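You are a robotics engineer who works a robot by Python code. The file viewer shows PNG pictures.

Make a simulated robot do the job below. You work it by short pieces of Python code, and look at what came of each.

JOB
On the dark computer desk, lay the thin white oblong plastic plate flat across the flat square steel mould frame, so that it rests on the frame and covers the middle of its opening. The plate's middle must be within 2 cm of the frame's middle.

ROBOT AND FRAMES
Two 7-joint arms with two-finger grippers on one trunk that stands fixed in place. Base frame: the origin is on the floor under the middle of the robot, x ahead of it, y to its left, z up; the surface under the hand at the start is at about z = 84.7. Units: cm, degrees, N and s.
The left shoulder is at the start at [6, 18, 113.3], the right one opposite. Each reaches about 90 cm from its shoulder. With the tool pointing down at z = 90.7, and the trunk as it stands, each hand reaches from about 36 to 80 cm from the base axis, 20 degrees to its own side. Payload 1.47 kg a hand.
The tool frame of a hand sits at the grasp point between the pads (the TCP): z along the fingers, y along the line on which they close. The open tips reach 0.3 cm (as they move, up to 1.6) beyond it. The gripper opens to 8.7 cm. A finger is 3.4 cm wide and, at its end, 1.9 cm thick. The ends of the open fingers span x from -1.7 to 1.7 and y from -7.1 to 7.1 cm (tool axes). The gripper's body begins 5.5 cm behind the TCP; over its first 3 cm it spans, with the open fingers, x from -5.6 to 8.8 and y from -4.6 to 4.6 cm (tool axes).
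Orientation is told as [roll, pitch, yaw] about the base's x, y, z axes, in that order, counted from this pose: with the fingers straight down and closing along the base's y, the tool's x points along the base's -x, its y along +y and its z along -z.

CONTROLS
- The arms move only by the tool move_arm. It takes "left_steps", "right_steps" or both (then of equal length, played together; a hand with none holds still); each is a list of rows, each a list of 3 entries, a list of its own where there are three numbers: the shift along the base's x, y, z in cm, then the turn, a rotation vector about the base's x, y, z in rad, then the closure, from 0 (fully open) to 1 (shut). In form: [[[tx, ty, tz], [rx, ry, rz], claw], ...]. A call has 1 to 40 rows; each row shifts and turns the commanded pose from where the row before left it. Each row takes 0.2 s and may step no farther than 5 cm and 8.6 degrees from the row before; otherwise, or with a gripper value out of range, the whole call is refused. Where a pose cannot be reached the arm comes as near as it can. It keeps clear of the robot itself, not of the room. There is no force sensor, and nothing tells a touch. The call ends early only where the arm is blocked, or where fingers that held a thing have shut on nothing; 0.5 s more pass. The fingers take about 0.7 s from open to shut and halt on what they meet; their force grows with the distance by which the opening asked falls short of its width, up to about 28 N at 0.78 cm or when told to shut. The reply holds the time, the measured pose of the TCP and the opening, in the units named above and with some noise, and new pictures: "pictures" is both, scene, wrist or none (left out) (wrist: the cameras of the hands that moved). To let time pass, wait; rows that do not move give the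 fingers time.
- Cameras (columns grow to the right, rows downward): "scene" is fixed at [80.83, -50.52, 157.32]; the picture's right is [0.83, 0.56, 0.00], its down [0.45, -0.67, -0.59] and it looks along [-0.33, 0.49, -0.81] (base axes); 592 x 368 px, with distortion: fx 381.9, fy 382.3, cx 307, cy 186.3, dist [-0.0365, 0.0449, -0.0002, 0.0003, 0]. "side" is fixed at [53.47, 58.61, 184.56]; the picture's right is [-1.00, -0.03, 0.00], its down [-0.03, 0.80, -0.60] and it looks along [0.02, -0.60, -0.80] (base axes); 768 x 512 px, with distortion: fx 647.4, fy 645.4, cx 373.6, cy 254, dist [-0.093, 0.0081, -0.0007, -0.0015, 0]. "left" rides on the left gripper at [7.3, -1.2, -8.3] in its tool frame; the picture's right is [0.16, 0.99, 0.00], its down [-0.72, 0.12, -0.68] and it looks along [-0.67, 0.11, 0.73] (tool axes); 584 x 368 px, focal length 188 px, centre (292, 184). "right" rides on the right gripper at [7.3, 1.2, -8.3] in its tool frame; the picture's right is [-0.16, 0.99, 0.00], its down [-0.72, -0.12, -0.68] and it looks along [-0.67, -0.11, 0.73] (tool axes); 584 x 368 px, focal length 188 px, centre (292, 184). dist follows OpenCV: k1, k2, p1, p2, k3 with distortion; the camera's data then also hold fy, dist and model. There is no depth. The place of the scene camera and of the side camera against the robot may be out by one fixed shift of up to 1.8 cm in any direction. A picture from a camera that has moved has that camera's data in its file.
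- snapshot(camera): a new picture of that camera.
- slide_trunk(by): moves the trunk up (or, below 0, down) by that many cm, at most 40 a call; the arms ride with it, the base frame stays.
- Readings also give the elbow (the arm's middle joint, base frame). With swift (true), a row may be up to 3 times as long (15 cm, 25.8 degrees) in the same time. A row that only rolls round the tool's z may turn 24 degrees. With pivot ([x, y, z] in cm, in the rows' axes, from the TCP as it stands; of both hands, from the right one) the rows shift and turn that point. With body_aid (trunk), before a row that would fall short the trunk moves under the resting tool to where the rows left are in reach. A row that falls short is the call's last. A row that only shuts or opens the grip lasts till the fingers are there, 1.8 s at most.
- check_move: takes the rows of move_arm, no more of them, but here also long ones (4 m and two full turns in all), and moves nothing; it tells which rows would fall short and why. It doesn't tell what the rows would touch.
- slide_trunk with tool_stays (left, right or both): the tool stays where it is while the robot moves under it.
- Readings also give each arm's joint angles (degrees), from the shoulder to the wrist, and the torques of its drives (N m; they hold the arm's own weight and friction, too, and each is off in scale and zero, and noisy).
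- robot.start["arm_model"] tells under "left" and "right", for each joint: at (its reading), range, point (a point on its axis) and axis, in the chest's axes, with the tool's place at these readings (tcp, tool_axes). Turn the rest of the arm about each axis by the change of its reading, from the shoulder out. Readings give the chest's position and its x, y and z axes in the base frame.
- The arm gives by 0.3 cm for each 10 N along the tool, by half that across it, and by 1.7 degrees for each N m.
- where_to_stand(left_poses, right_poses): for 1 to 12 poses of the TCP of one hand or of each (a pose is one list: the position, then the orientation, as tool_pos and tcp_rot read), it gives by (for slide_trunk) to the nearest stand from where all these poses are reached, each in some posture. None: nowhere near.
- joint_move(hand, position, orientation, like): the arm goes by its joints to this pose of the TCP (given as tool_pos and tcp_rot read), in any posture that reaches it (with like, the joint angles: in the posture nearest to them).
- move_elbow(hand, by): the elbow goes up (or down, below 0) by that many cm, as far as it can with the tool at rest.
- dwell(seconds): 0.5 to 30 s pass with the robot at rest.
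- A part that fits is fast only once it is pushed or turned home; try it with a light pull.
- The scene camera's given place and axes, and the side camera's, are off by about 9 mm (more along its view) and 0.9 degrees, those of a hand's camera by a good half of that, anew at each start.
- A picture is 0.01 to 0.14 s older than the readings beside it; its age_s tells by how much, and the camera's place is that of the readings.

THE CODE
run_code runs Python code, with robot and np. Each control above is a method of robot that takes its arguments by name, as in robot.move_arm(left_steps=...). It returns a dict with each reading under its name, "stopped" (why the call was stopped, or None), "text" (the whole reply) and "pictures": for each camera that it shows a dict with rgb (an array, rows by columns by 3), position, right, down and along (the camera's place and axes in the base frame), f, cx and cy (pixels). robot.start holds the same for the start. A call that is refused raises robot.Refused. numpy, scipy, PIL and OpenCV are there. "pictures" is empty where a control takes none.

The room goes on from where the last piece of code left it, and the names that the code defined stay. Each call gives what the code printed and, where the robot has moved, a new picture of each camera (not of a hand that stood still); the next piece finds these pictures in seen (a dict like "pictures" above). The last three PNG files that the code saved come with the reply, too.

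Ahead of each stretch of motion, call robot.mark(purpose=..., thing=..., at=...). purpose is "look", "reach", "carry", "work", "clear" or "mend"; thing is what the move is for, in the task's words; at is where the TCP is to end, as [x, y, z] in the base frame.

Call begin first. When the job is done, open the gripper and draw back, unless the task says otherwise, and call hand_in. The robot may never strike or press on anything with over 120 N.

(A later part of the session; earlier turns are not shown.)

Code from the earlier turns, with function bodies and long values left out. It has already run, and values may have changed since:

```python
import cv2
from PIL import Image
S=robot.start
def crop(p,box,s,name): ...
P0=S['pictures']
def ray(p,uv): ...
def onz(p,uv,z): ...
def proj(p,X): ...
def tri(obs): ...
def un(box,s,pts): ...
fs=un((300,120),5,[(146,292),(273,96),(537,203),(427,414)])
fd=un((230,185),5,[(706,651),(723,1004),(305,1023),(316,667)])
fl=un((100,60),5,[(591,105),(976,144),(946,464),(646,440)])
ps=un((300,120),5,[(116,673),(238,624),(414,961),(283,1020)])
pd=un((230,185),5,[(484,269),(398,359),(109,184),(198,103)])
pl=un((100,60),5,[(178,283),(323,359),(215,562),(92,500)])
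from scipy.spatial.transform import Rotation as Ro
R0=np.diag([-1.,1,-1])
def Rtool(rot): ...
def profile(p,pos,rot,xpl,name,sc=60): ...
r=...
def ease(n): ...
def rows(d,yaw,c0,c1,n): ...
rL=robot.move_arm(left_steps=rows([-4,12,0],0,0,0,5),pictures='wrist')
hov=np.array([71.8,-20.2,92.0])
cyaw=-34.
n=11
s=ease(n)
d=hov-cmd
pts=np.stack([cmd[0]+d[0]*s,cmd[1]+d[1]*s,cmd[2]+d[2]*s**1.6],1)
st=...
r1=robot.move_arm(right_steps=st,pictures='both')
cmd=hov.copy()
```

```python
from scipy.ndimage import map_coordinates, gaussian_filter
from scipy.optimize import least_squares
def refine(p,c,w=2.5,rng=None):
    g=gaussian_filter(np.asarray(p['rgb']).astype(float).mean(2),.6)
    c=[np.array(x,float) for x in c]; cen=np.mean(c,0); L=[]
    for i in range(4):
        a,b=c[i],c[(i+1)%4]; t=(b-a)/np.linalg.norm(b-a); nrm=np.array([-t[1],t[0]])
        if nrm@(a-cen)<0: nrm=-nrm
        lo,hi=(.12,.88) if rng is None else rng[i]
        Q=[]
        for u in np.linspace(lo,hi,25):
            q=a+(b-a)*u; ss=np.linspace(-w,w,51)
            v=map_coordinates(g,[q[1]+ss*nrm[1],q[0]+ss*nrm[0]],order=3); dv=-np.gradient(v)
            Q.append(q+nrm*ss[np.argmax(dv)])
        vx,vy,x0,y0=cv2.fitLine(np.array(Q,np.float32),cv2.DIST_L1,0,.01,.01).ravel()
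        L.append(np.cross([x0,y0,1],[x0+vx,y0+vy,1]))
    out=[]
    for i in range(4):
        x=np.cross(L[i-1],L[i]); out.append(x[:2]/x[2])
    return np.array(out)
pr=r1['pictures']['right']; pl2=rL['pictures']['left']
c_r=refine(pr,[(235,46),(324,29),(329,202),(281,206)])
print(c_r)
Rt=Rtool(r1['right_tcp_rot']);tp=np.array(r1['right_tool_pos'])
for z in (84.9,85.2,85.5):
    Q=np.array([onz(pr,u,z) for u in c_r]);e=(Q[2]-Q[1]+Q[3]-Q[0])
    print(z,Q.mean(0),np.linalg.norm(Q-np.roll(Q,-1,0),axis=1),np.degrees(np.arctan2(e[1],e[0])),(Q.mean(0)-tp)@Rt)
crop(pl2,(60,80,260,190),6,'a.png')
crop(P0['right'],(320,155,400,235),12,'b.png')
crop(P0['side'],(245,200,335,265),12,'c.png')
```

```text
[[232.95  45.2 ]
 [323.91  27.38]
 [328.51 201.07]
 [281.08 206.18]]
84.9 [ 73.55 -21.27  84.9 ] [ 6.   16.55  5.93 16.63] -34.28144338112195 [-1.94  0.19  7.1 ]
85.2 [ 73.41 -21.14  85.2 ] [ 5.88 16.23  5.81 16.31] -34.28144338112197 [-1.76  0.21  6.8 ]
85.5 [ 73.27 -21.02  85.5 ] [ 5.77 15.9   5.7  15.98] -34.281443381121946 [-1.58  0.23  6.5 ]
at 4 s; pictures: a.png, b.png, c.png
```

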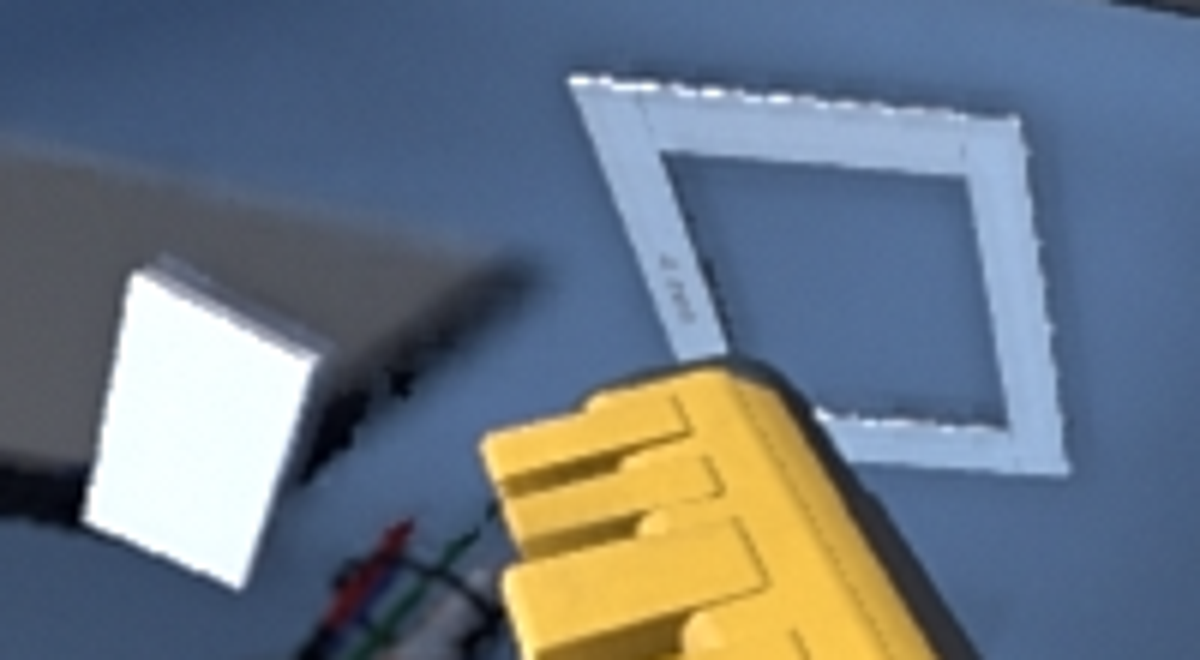

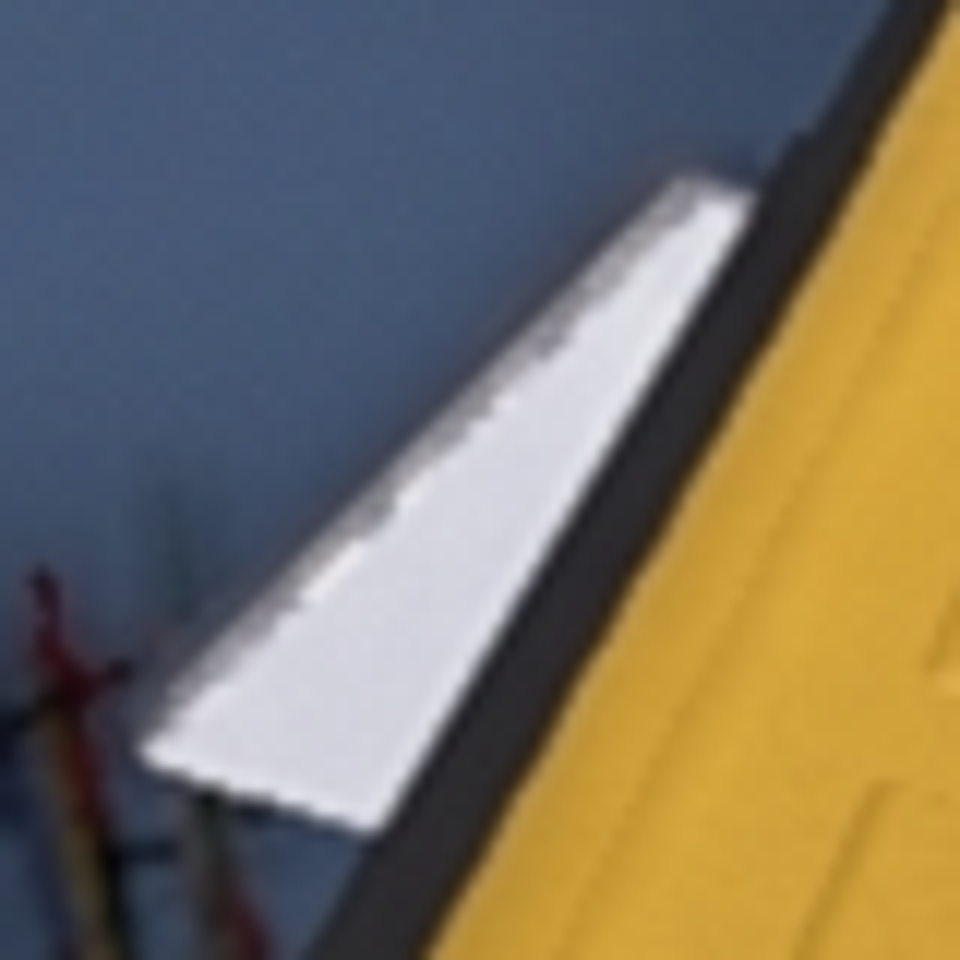

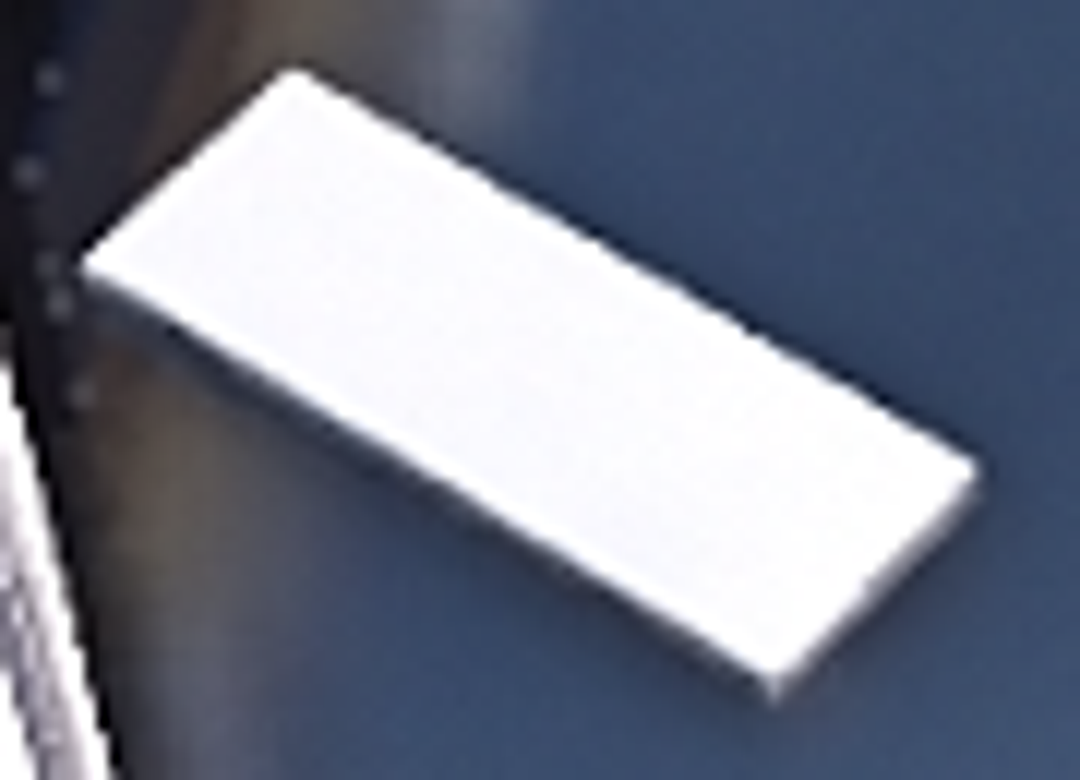

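```python
print(pr['position'],(pr['position']-tp)@Rt,(P0['right']['position']-np.array(S['right_tool_pos']))@Rtool(S['right_tcp_rot']))
obs=[] # (camname,pic,obj,idx,uv,sigma)
def add(cn,p,ob,c,sg,idx=range(4)):
    for i,u in zip(idx,c): obs.append((cn,p,ob,i,np.array(u),sg))
add('scene',P0['scene'],'f',refine(P0['scene'],fs,2),.4); add('scene',P0['scene'],'p',refine(P0['scene'],ps,2),.4)
add('side',P0['side'],'f',refine(P0['side'],fd,2),.4); add('side',P0['side'],'p',refine(P0['side'],pd,2),.4)
add('left',P0['left'],'f',refine(P0['left'],fl,2),.5); add('left',P0['left'],'p',[pl[0],pl[1],pl[3]],.6,[0,1,3])
add('left',pl2,'f',un((60,80),6,[(568,77),(1019,119),(1070,474)]),.6,[0,1,2])
add('left',pl2,'p',refine(pl2,un((60,80),6,[(131,270),(317,359),(241,590),(82,521)]),1.5),.5)
add('right',P0['right'],'p',un((320,155),12,[(712,195),(135,753)]),.6,[0,3])
add('right',P0['right'],'f',un((300,80),4,[(873,88),(1069,335),(703,391)]),.7,[0,2,3])
add('right',pr,'p',c_r,.4)
def rect(cx,cy,z,yaw,L,W):
    u=np.array([np.cos(yaw),np.sin(yaw),0]);v=np.array([-u[1],u[0],0]);c=np.array([cx,cy,z])
    return np.array([c+a*u*L/2+b*v*W/2 for a,b in((-1,-1),(-1,1),(1,1),(1,-1))])
cams=['scene','side','left','right']
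def corr(p,e):
    R=np.array([p['right'],p['down'],p['along']]);q=dict(p)
    q['position']=np.array(p['position'])+e[:3]@R
    R2=Ro.from_rotvec(np.radians(e[3:])).as_matrix()@R
    q['right'],q['down'],q['along']=R2;return q
def res(x):
    G={'p':rect(*x[:6]),'f':rect(*x[6:11],x[10])};E={c:x[11+6*i:17+6*i] for i,c in enumerate(cams)};r=[]
    for cn,p,ob,i,uv,sg in obs: r+=list((proj(corr(p,E[cn]),G[ob][i])[0]-uv)/sg)
    for c in cams: r+=list(E[c]/(np.array([.9,.9,1.1,.55,.55,.55]) if c in('scene','side') else np.array([.28,.28,.4,.3,.3,.3])))
    return np.array(r)
x0=np.r_[73,-21,85.4,-.6,15,5.4,62.7,5.8,85.1,.08,14,np.zeros(24)]
sol=least_squares(res,x0);x=sol.x;sd=np.sqrt(np.diag(np.linalg.inv(sol.jac.T@sol.jac)))
print(sol.cost,len(sol.fun));print(x[:6],np.degrees(x[3]),sd[:6]);print(x[6:11],np.degrees(x[9]),sd[6:11]);print(x[11:].reshape(4,6));print(sd[11:].reshape(4,6))
prc=corr(pr,x[29:35]);print((prc['position']-tp)@Rt)
profile(prc,tp,r1['right_tcp_rot'],1.7,'a.png')
profile(corr(P0['right'],x[29:35]),S['right_tool_pos'],S['right_tcp_rot'],1.7,'b.png')
G=rect(*x[:6])
for cn,p,box,sc in(('right',P0['right'],(320,155),12),('left',pl2,(60,80),6),('side',P0['side'],(245,200),12)):
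    q=corr(p,x[11+6*cams.index(cn):17+6*cams.index(cn)])
    print(cn,[((proj(q,G[0 if cn!='side' else 1]-[0,0,t])[0]-box+.5)*sc-.5) for t in(0,.4,.8,1.2)])
```

```text
[ 66.41 -14.96 100.3 ] [ 7.48  1.38 -8.32] [ 7.24  1.22 -8.18]
20.374886965630356 102
[ 73.28 -20.96  85.83  -0.6   15.08   5.44] -34.0929806643318 [0.15 0.15 0.26 0.   0.07 0.04]
[62.78  5.5  85.54  0.08 13.99] 4.57896521277165 [0.18 0.19 0.27 0.   0.06]
[[ 1.67  0.07  1.36  0.33 -0.26 -0.43]
 [-0.08  0.13 -0.55 -0.11  0.11 -0.1 ]
 [-0.29  0.09 -0.7   0.   -0.06  0.46]
 [-0.   -0.02  0.65  0.14 -0.22 -0.02]]
[[0.46 0.5  0.36 0.32 0.3  0.25]
 [0.58 0.58 0.53 0.27 0.27 0.22]
 [0.21 0.21 0.26 0.23 0.17 0.15]
 [0.16 0.2  0.22 0.2  0.15 0.17]]
[ 7.06  1.31 -7.83]
right [array([709.51, 193.65]), array([700.3, 176.6]), array([691.26, 159.86]), array([682.37, 143.4 ])]
left [array([132.97, 271.76]), array([142.35, 266.66]), array([151.6 , 261.65]), array([160.72, 256.7 ])]
side [array([774.77, 686.46]), array([776.83, 701.39]), array([778.88, 716.25]), array([780.91, 731.03])]
at 4 s; pictures: a.png, b.png
```

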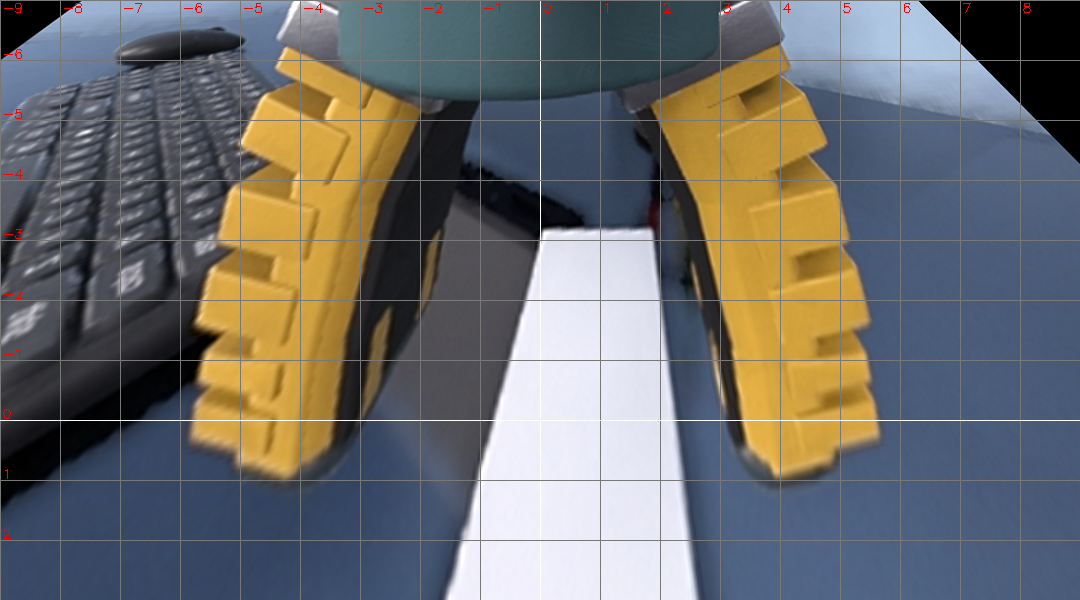

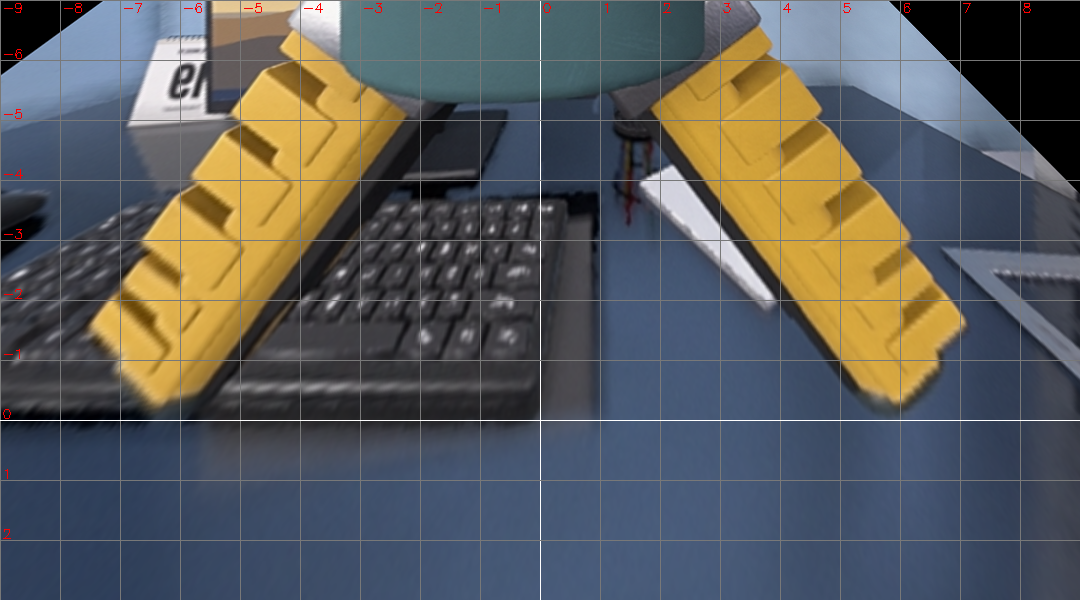

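```python
tgt=np.array([72.4,-20.22,86.7])
robot.mark(purpose='reach',thing='white plastic plate',at=tgt.tolist())
r2=robot.move_arm(right_steps=rows(tgt-cmd,0,.33,.33,6),pictures='both'); cmd=tgt.copy()
for k in('right_tool_pos','right_tcp_rot','right_gripper_width','right_joint torques','right_joint angles'):print(k,r2[k])
p2=r2['pictures']['right']
profile(corr(p2,x[29:35]),r2['right_tool_pos'],r2['right_tcp_rot'],1.7,'a.png')
crop(p2,(140,80,440,260),4,'b.png')
crop(r2['pictures']['side'],(240,185,340,285),10,'c.png')
```

```text
right_tool_pos [72.38, -20.15, 86.83]
right_tcp_rot [-0.1, -0.2, -33.8]
right_gripper_width 6.01
right_joint torques [-10.31, -22.21, 0.19, -11.13, -0.04, 0.3, 0.15]
right_joint angles [-2.5, 72.6, -16.0, 49.1, -5.9, 58.2, 34.6]
Traceback (most recent call last):
  File "code8", line 9, in <module>
    crop(r2['pictures']['side'],(240,185,340,285),10,'c.png')
         ~~~~~~~~~~~~~~^^^^^^^^
KeyError: 'side'
at 6 s; pictures: scene, right, side, a.png, b.png
```

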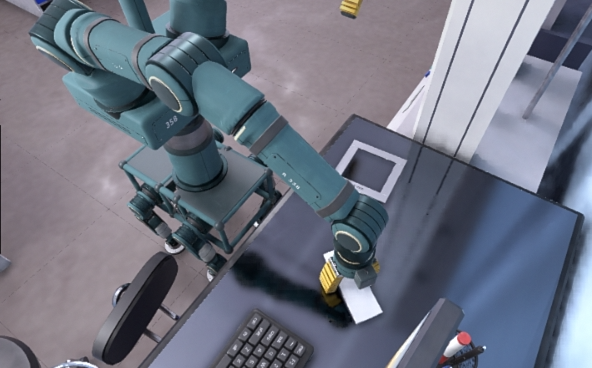

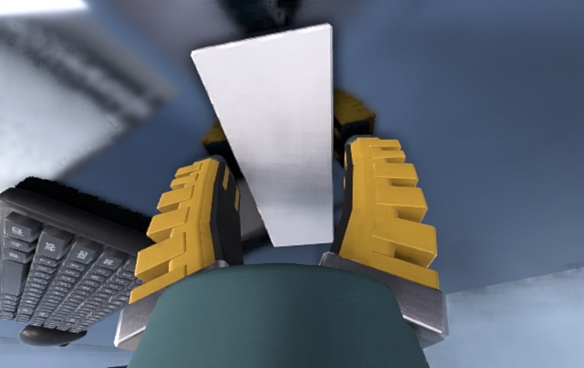

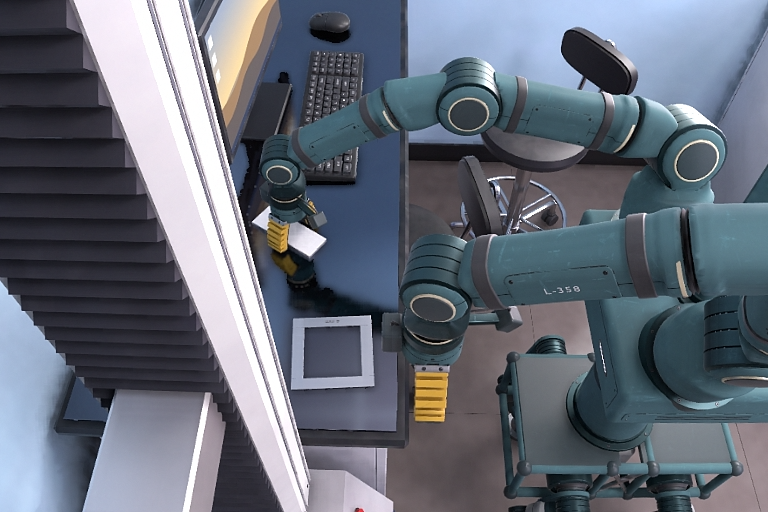

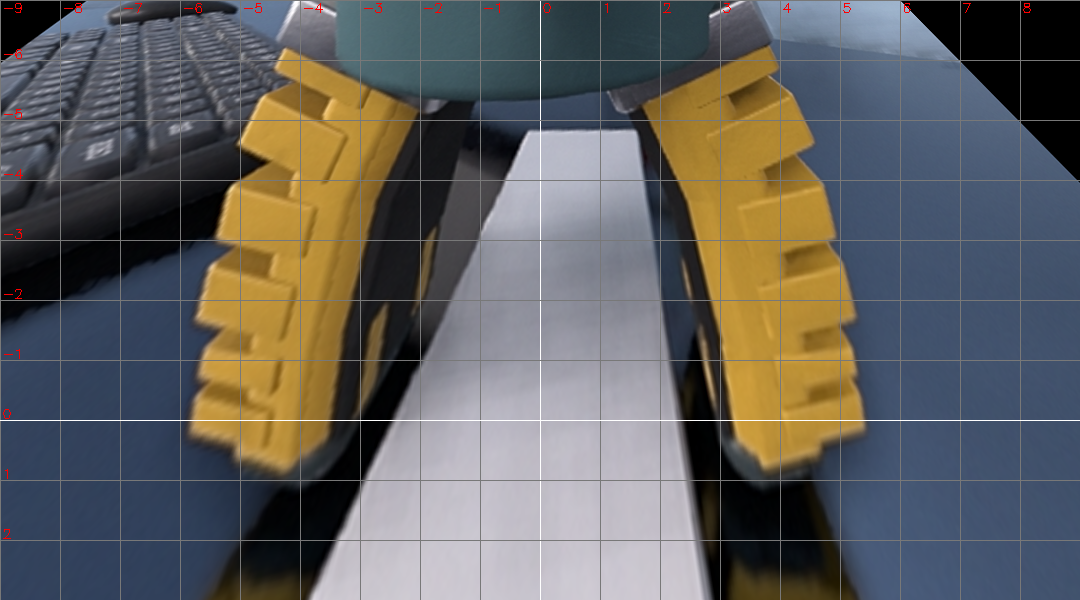

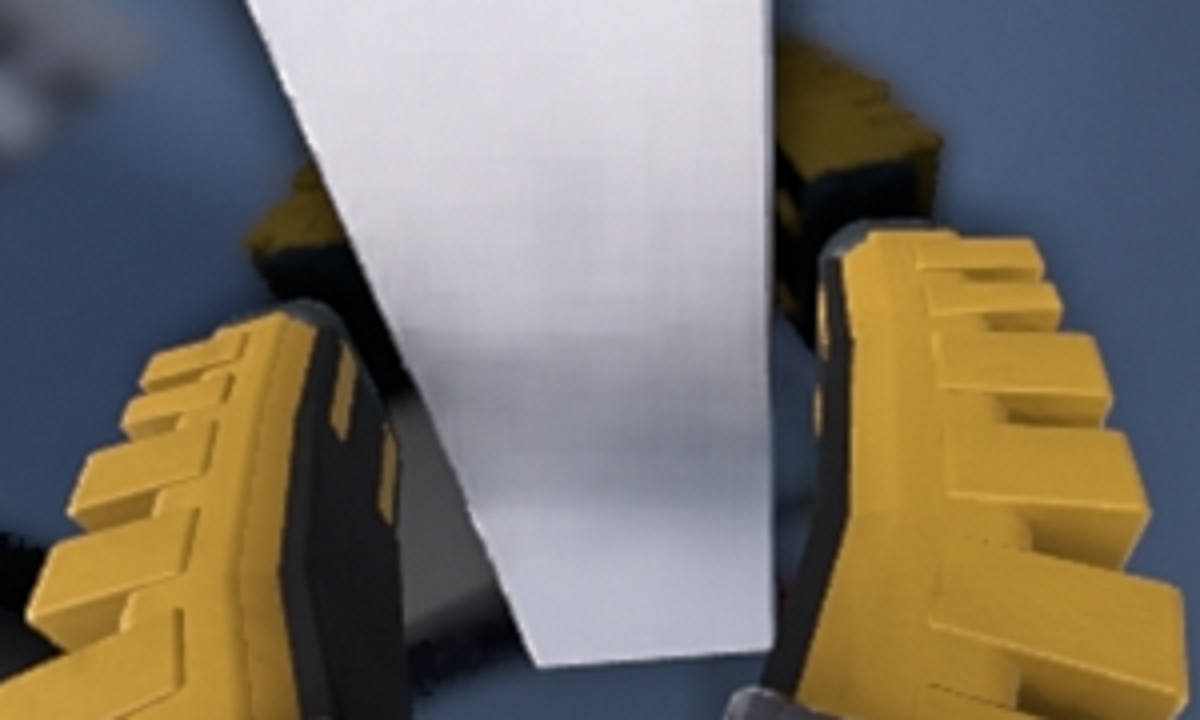

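```python
sn=[robot.snapshot(camera='right') for _ in range(6)]
print(sn[0]['text'])
pp=np.array([s_['pictures']['right']['position'] for s_ in sn]);print(pp.mean(0),pp.std(0),p2['position'])
p2m=dict(sn[0]['pictures']['right']);p2m['position']=pp.mean(0);p2m['rgb']=np.mean([s_['pictures']['right']['rgb'] for s_ in sn],0)
c2=refine(p2m,[(190,52),(331,23),(333,242),(274,247)]);print(c2)
add('right',p2m,'p',c2,.5)
sol=least_squares(res,x);x=sol.x;sd=np.sqrt(np.diag(np.linalg.inv(sol.jac.T@sol.jac)))
print(sol.cost,len(sol.fun));print(x[:6],np.degrees(x[3]),sd[:6]);print(x[6:11],np.degrees(x[9]),sd[6:11]);print(x[11:].reshape(4,6))
q=dict(p2m);q['rgb']=(255*(p2m['rgb']/255)**.5)
crop(q,(315,80,415,170),10,'a.png');crop(q,(175,110,265,200),10,'b.png')
crop(seen['side'],(240,185,340,285),10,'c.png')
```

```text
taken
[ 66.96 -14.97  95.06] [0. 0. 0.] [ 66.96 -14.97  95.06]
[[188.29  50.3 ]
 [332.51  21.22]
 [332.45 242.04]
 [274.08 246.32]]
27.66610514501957 110
[ 73.26 -21.08  85.86  -0.6   15.04   5.43] -34.125759510370045 [0.14 0.14 0.25 0.   0.06 0.03]
[62.79  5.33 85.49  0.08 13.97] 4.546096816799016 [0.17 0.17 0.26 0.   0.06]
[[ 1.63  0.1   1.48  0.4  -0.24 -0.47]
 [-0.13  0.13 -0.35 -0.16  0.09 -0.12]
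 [-0.41  0.06 -0.64 -0.02  0.01  0.5 ]
 [-0.06  0.1   0.75 -0.04 -0.15  0.07]]
at 6 s; pictures: a.png, b.png, c.png
```

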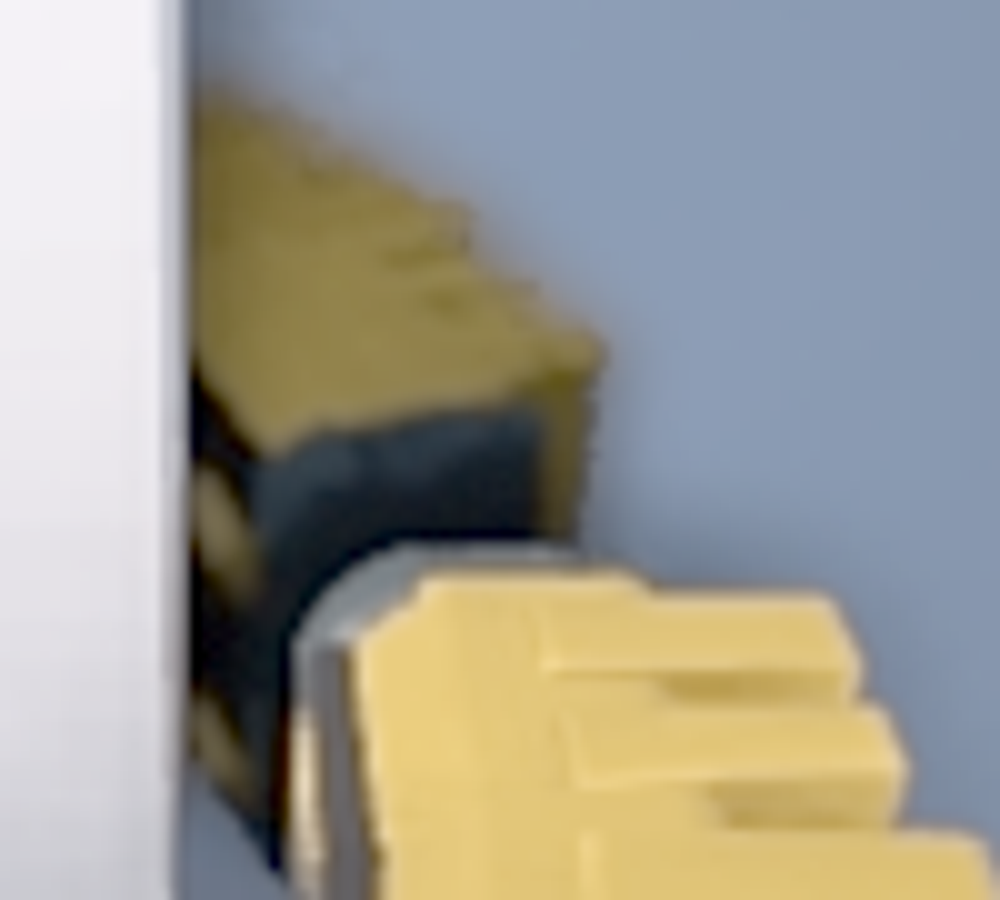

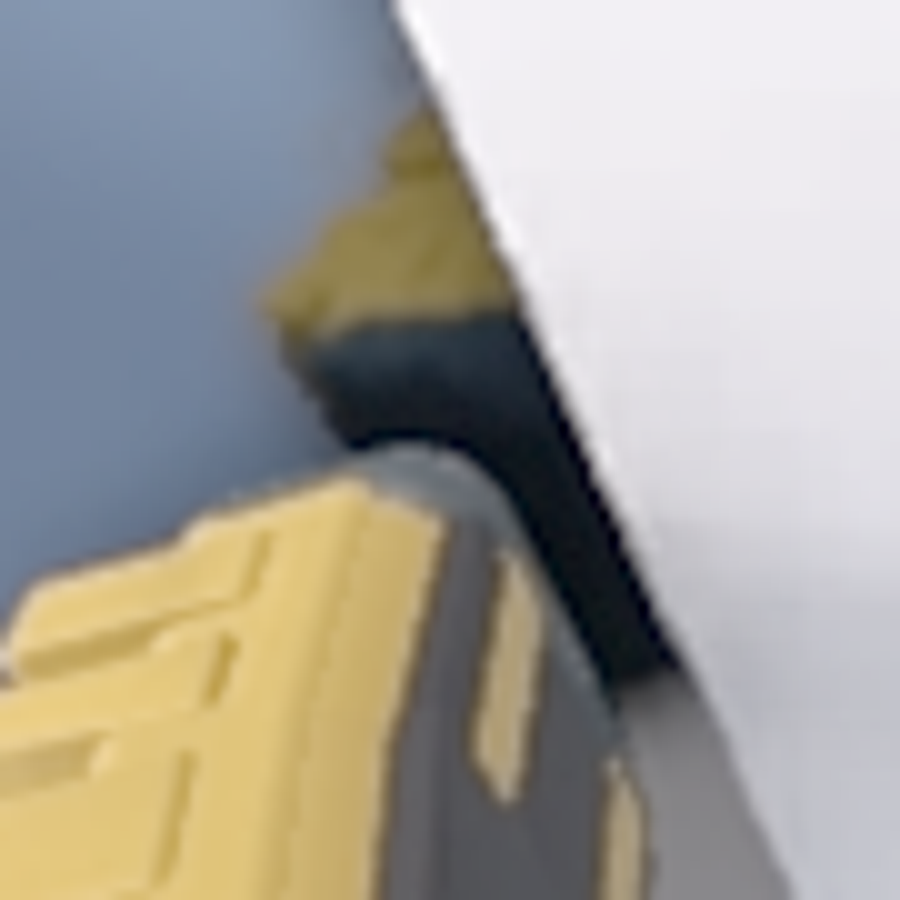

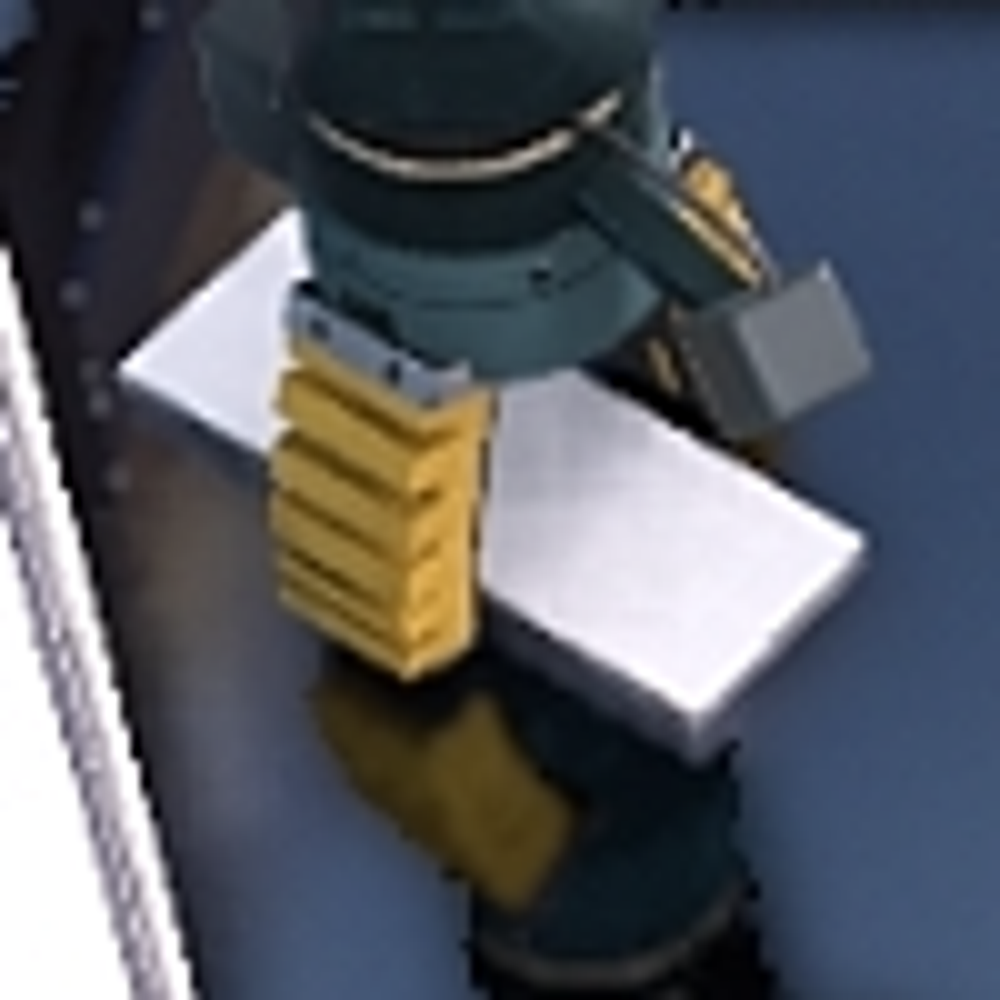

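```python
pc=corr(p2m,x[29:35]);Rt2=Rtool(r2['right_tcp_rot']);tp2=pp.mean(0)-Rt2@np.array([7.3,1.2,-8.3]);print(tp2,(pc['position']-tp2)@Rt2)
def onx(uv,xp):
    o,v=ray(pc,uv);o=(o-tp2)@Rt2;v=v@Rt2;return o+v*(xp-o[0])/v[0]
for xp in(1.7,1.5):
    a,b,c,d_,t=[onx(u,xp) for u in un((315,80),10,[(830,595),(605,350),(420,575),(315,430),(430,540)])]
    print(a,b,(a[2]+b[2])/2,c,d_,(c[2]+d_[2])/2,t)
    a,b,t=[onx(u,xp) for u in un((175,110),10,[(28,585),(255,300),(410,440)])]
    print(a,b,(a[2]+b[2])/2,t)
print((rect(*x[:6])-tp2)@Rt2)
```

```text
[ 72.37 -20.06  86.79] [ 6.74  1.05 -7.82]
[ 1.7   5.12 -0.14] [1.7  5.   2.64] 1.2540324063307882 [1.7  3.46 0.52] [1.7 3.3 2.2] 1.360296432944887 [1.7  3.58 0.84]
[ 1.7  -5.8  -0.08] [ 1.7  -5.65  2.8 ] 1.3618204488297905 [ 1.7  -3.99  0.84]
[1.5  5.28 0.17] [1.5  5.16 3.06] 1.6143467853976143 [1.5  3.55 0.86] [1.5  3.39 2.59] 1.724830588489655 [1.5  3.69 1.19]
[ 1.5  -6.08  0.23] [ 1.5  -5.91  3.23] 1.7264151235040153 [ 1.5  -4.19  1.18]
[[ 6.23 -3.03  0.91]
 [ 6.2   2.4   0.91]
 [-8.84  2.32  0.96]
 [-8.81 -3.12  0.97]]
at 6 s; pictures: none, as the robot has not moved
```

```python
tgt=cmd+[0,0,-.3]
robot.mark(purpose='reach',thing='white plastic plate',at=tgt.tolist())
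r3=robot.move_arm(right_steps=[[[0,0,-.2],[0,0,0],.37],[[0,0,-.1],[0,0,0],.42],[[0,0,0],[0,0,0],.65]],pictures='both'); cmd=tgt.copy()
def show(r):
    for k in('stopped','right_tool_pos','right_tcp_rot','right_gripper_width','right_joint torques','right_joint angles'):print(k,r[k])
show(r3)
p3=r3['pictures']['right']
q=dict(p3);q['rgb']=(255*(p3['rgb']/255)**.6)
crop(q,(170,80,420,260),5,'b.png')
```

```text
stopped None
right_tool_pos [72.4, -20.13, 86.82]
right_tcp_rot [0.0, -0.3, -33.8]
right_gripper_width 4.16
right_joint torques [-9.36, -19.06, -0.33, -8.06, -0.14, 0.02, 0.24]
right_joint angles [-2.4, 72.7, -15.9, 48.8, -5.8, 58.2, 34.5]
at 7 s; pictures: scene, right, side, b.png
```

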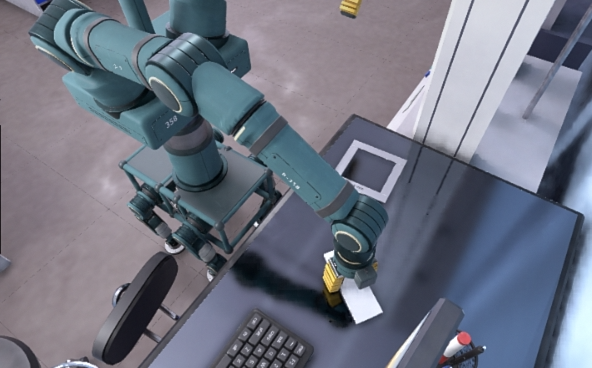

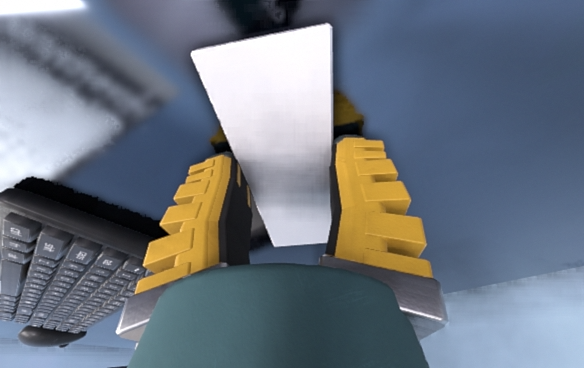

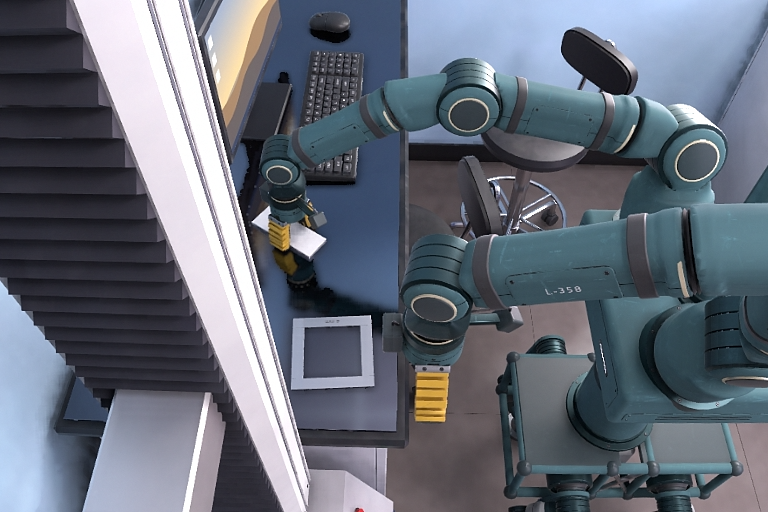

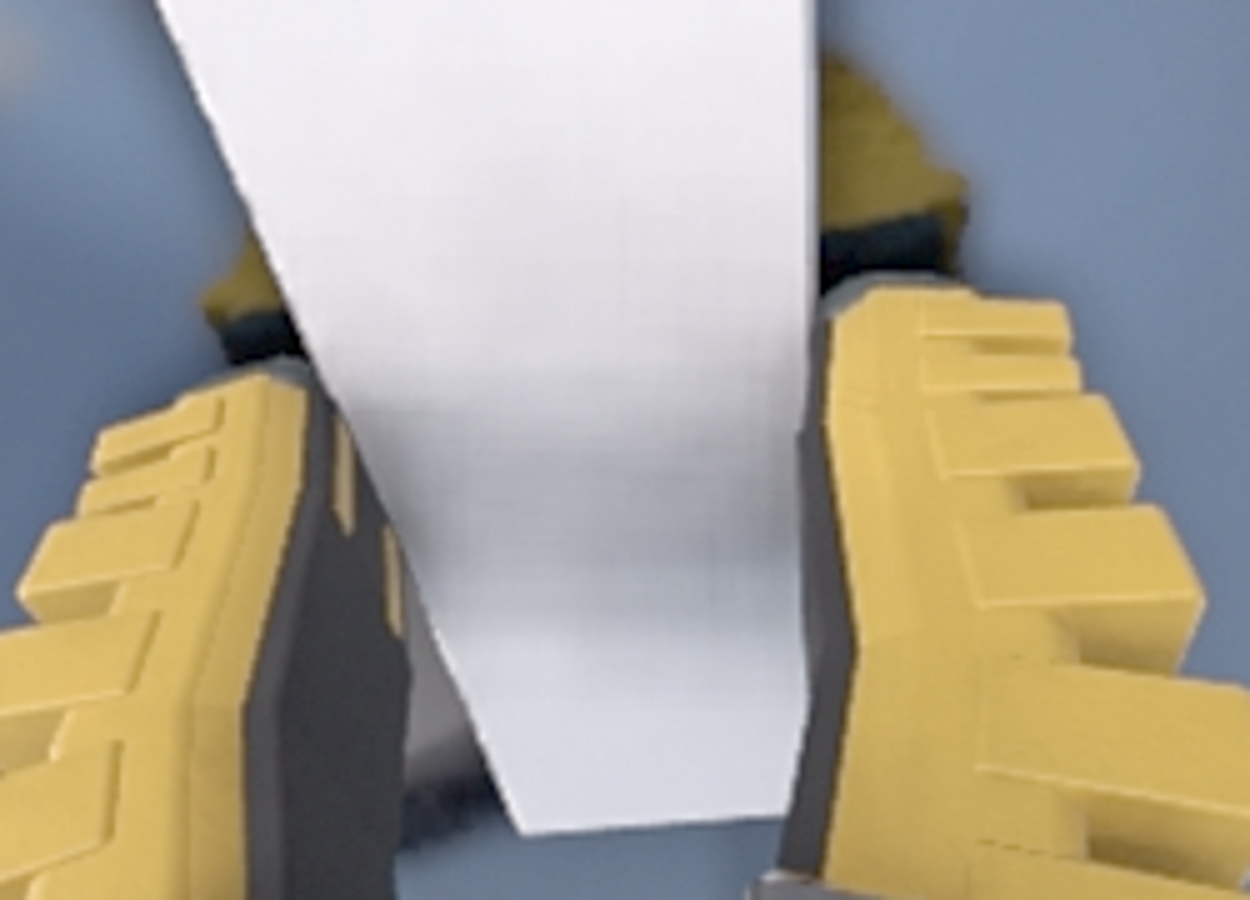

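```python
tgt=cmd+[-.3,.7,4.6]
robot.mark(purpose='carry',thing='white plastic plate',at=tgt.tolist())
r4=robot.move_arm(right_steps=[[[0,0,.5],[0,0,0],.65],[[0,0,1.2],[0,0,0],.65],[[-.1,.2,1.7],[0,0,0],.65],[[-.2,.5,1.2],[0,0,0],.65]],pictures='both'); cmd=tgt.copy()
show(r4)
p4=r4['pictures']['right']
print(refine(p3,c2),refine(p4,c2,4))
```

```text
stopped None
right_tool_pos [72.19, -19.49, 91.0]
right_tcp_rot [-0.1, -0.2, -33.8]
right_gripper_width 3.93
right_joint torques [-10.65, -21.93, 0.21, -11.49, 0.01, 0.34, 0.21]
right_joint angles [-4.8, 67.9, -16.3, 52.2, -6.0, 60.2, 35.4]
[[188.1   50.44]
 [333.45  21.13]
 [329.18 242.17]
 [274.02 246.37]] [[188.63  49.88]
 [332.69  21.05]
 [328.7  241.84]
 [273.39 245.89]]
at 8 s; pictures: scene, right, side
```

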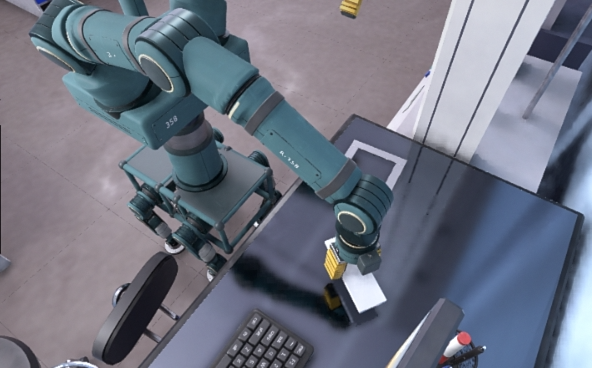

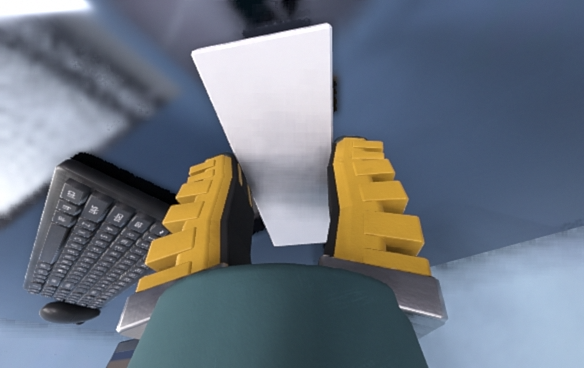

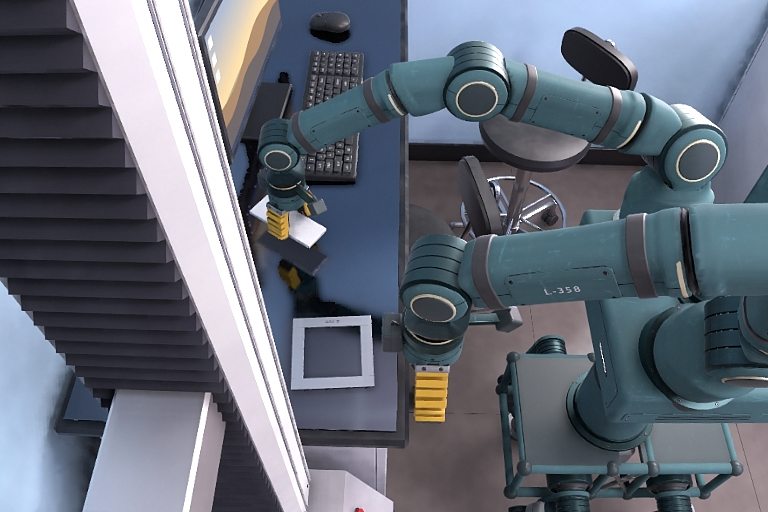

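```python
tgt=np.array([61.47,5.52,89.0])
n=12;s=ease(n);d=tgt-cmd
pts=np.stack([cmd[0]+d[0]*s,cmd[1]+d[1]*s,cmd[2]+d[2]*s**3+.8*np.sin(np.pi*s)],1)
st=[[(pts[i+1]-pts[i]).tolist(),[0,0,float(np.radians(38.7)*(s[i+1]-s[i]))],.65] for i in range(n)]
ck=robot.check_move(right_steps=st)['text'];print(ck)
assert 'every row' in ck
robot.mark(purpose='carry',thing='white plastic plate',at=tgt.tolist())
r5=robot.move_arm(right_steps=st,pictures='both'); cmd=tgt.copy()
show(r5)
p5=r5['pictures']['right']
crop(p5,(90,0,490,280),3,'a.png')
```

```text
every row is in reach
stopped None
right_tool_pos [61.5, 5.61, 89.04]
right_tcp_rot [-0.1, -0.3, 4.9]
right_gripper_width 3.21
right_joint torques [-9.46, -20.53, 1.66, -9.65, 0.05, 0.26, 0.22]
right_joint angles [-25.7, 67.2, -9.2, 74.0, -14.2, 47.2, 27.2]
at 10 s; pictures: scene, right, side, a.png
```

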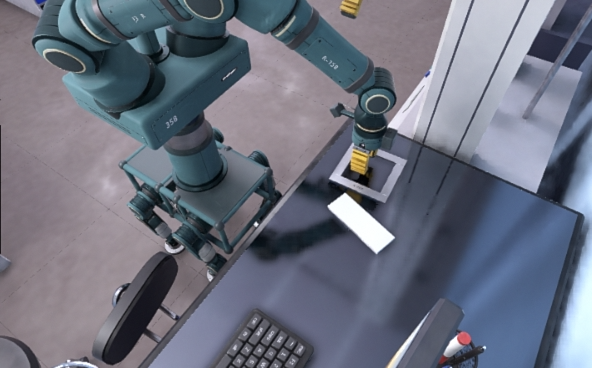

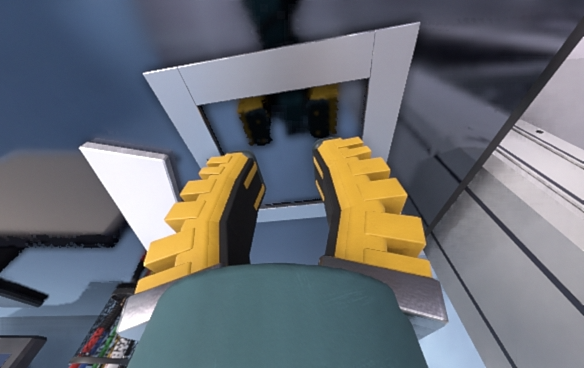

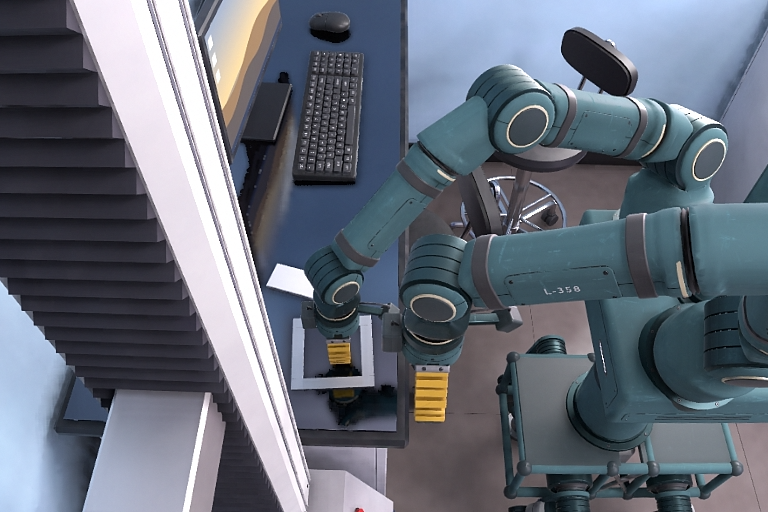

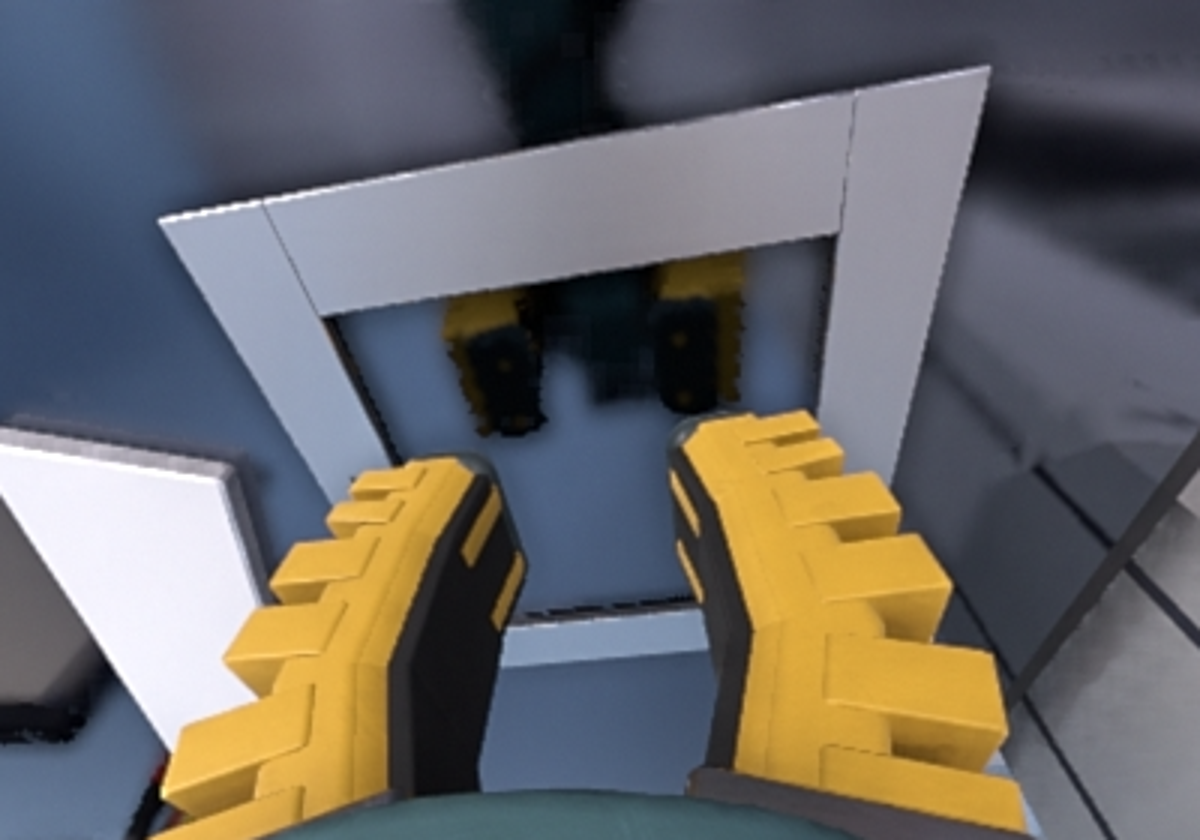

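```python
def nomtp(p,r): 
    R=Rtool(r['right_tcp_rot']);return np.array(p['position'])-R@np.array([7.3,1.2,-8.3])
ims=[]
for p,r in((p2,r2),(p3,r3),(p4,r4),(p5,r5)):
    q=corr(p,x[29:35]);q['rgb']=255*(np.asarray(p['rgb'])/255)**.6
    profile(q,nomtp(p,r),r['right_tcp_rot'],1.5,'t.png',sc=90)
    ims.append(np.array(Image.open('t.png'))[60:860,230:1330])
import os;os.remove('t.png')
Image.fromarray(np.vstack(ims[:2])).save('a.png');Image.fromarray(np.vstack(ims[2:])).save('b.png')
sc5=seen['scene'];sd5=seen['side']
crop(sc5,(310,130,430,265),8,'c.png')
```

```text
at 10 s; pictures: a.png, b.png, c.png
```

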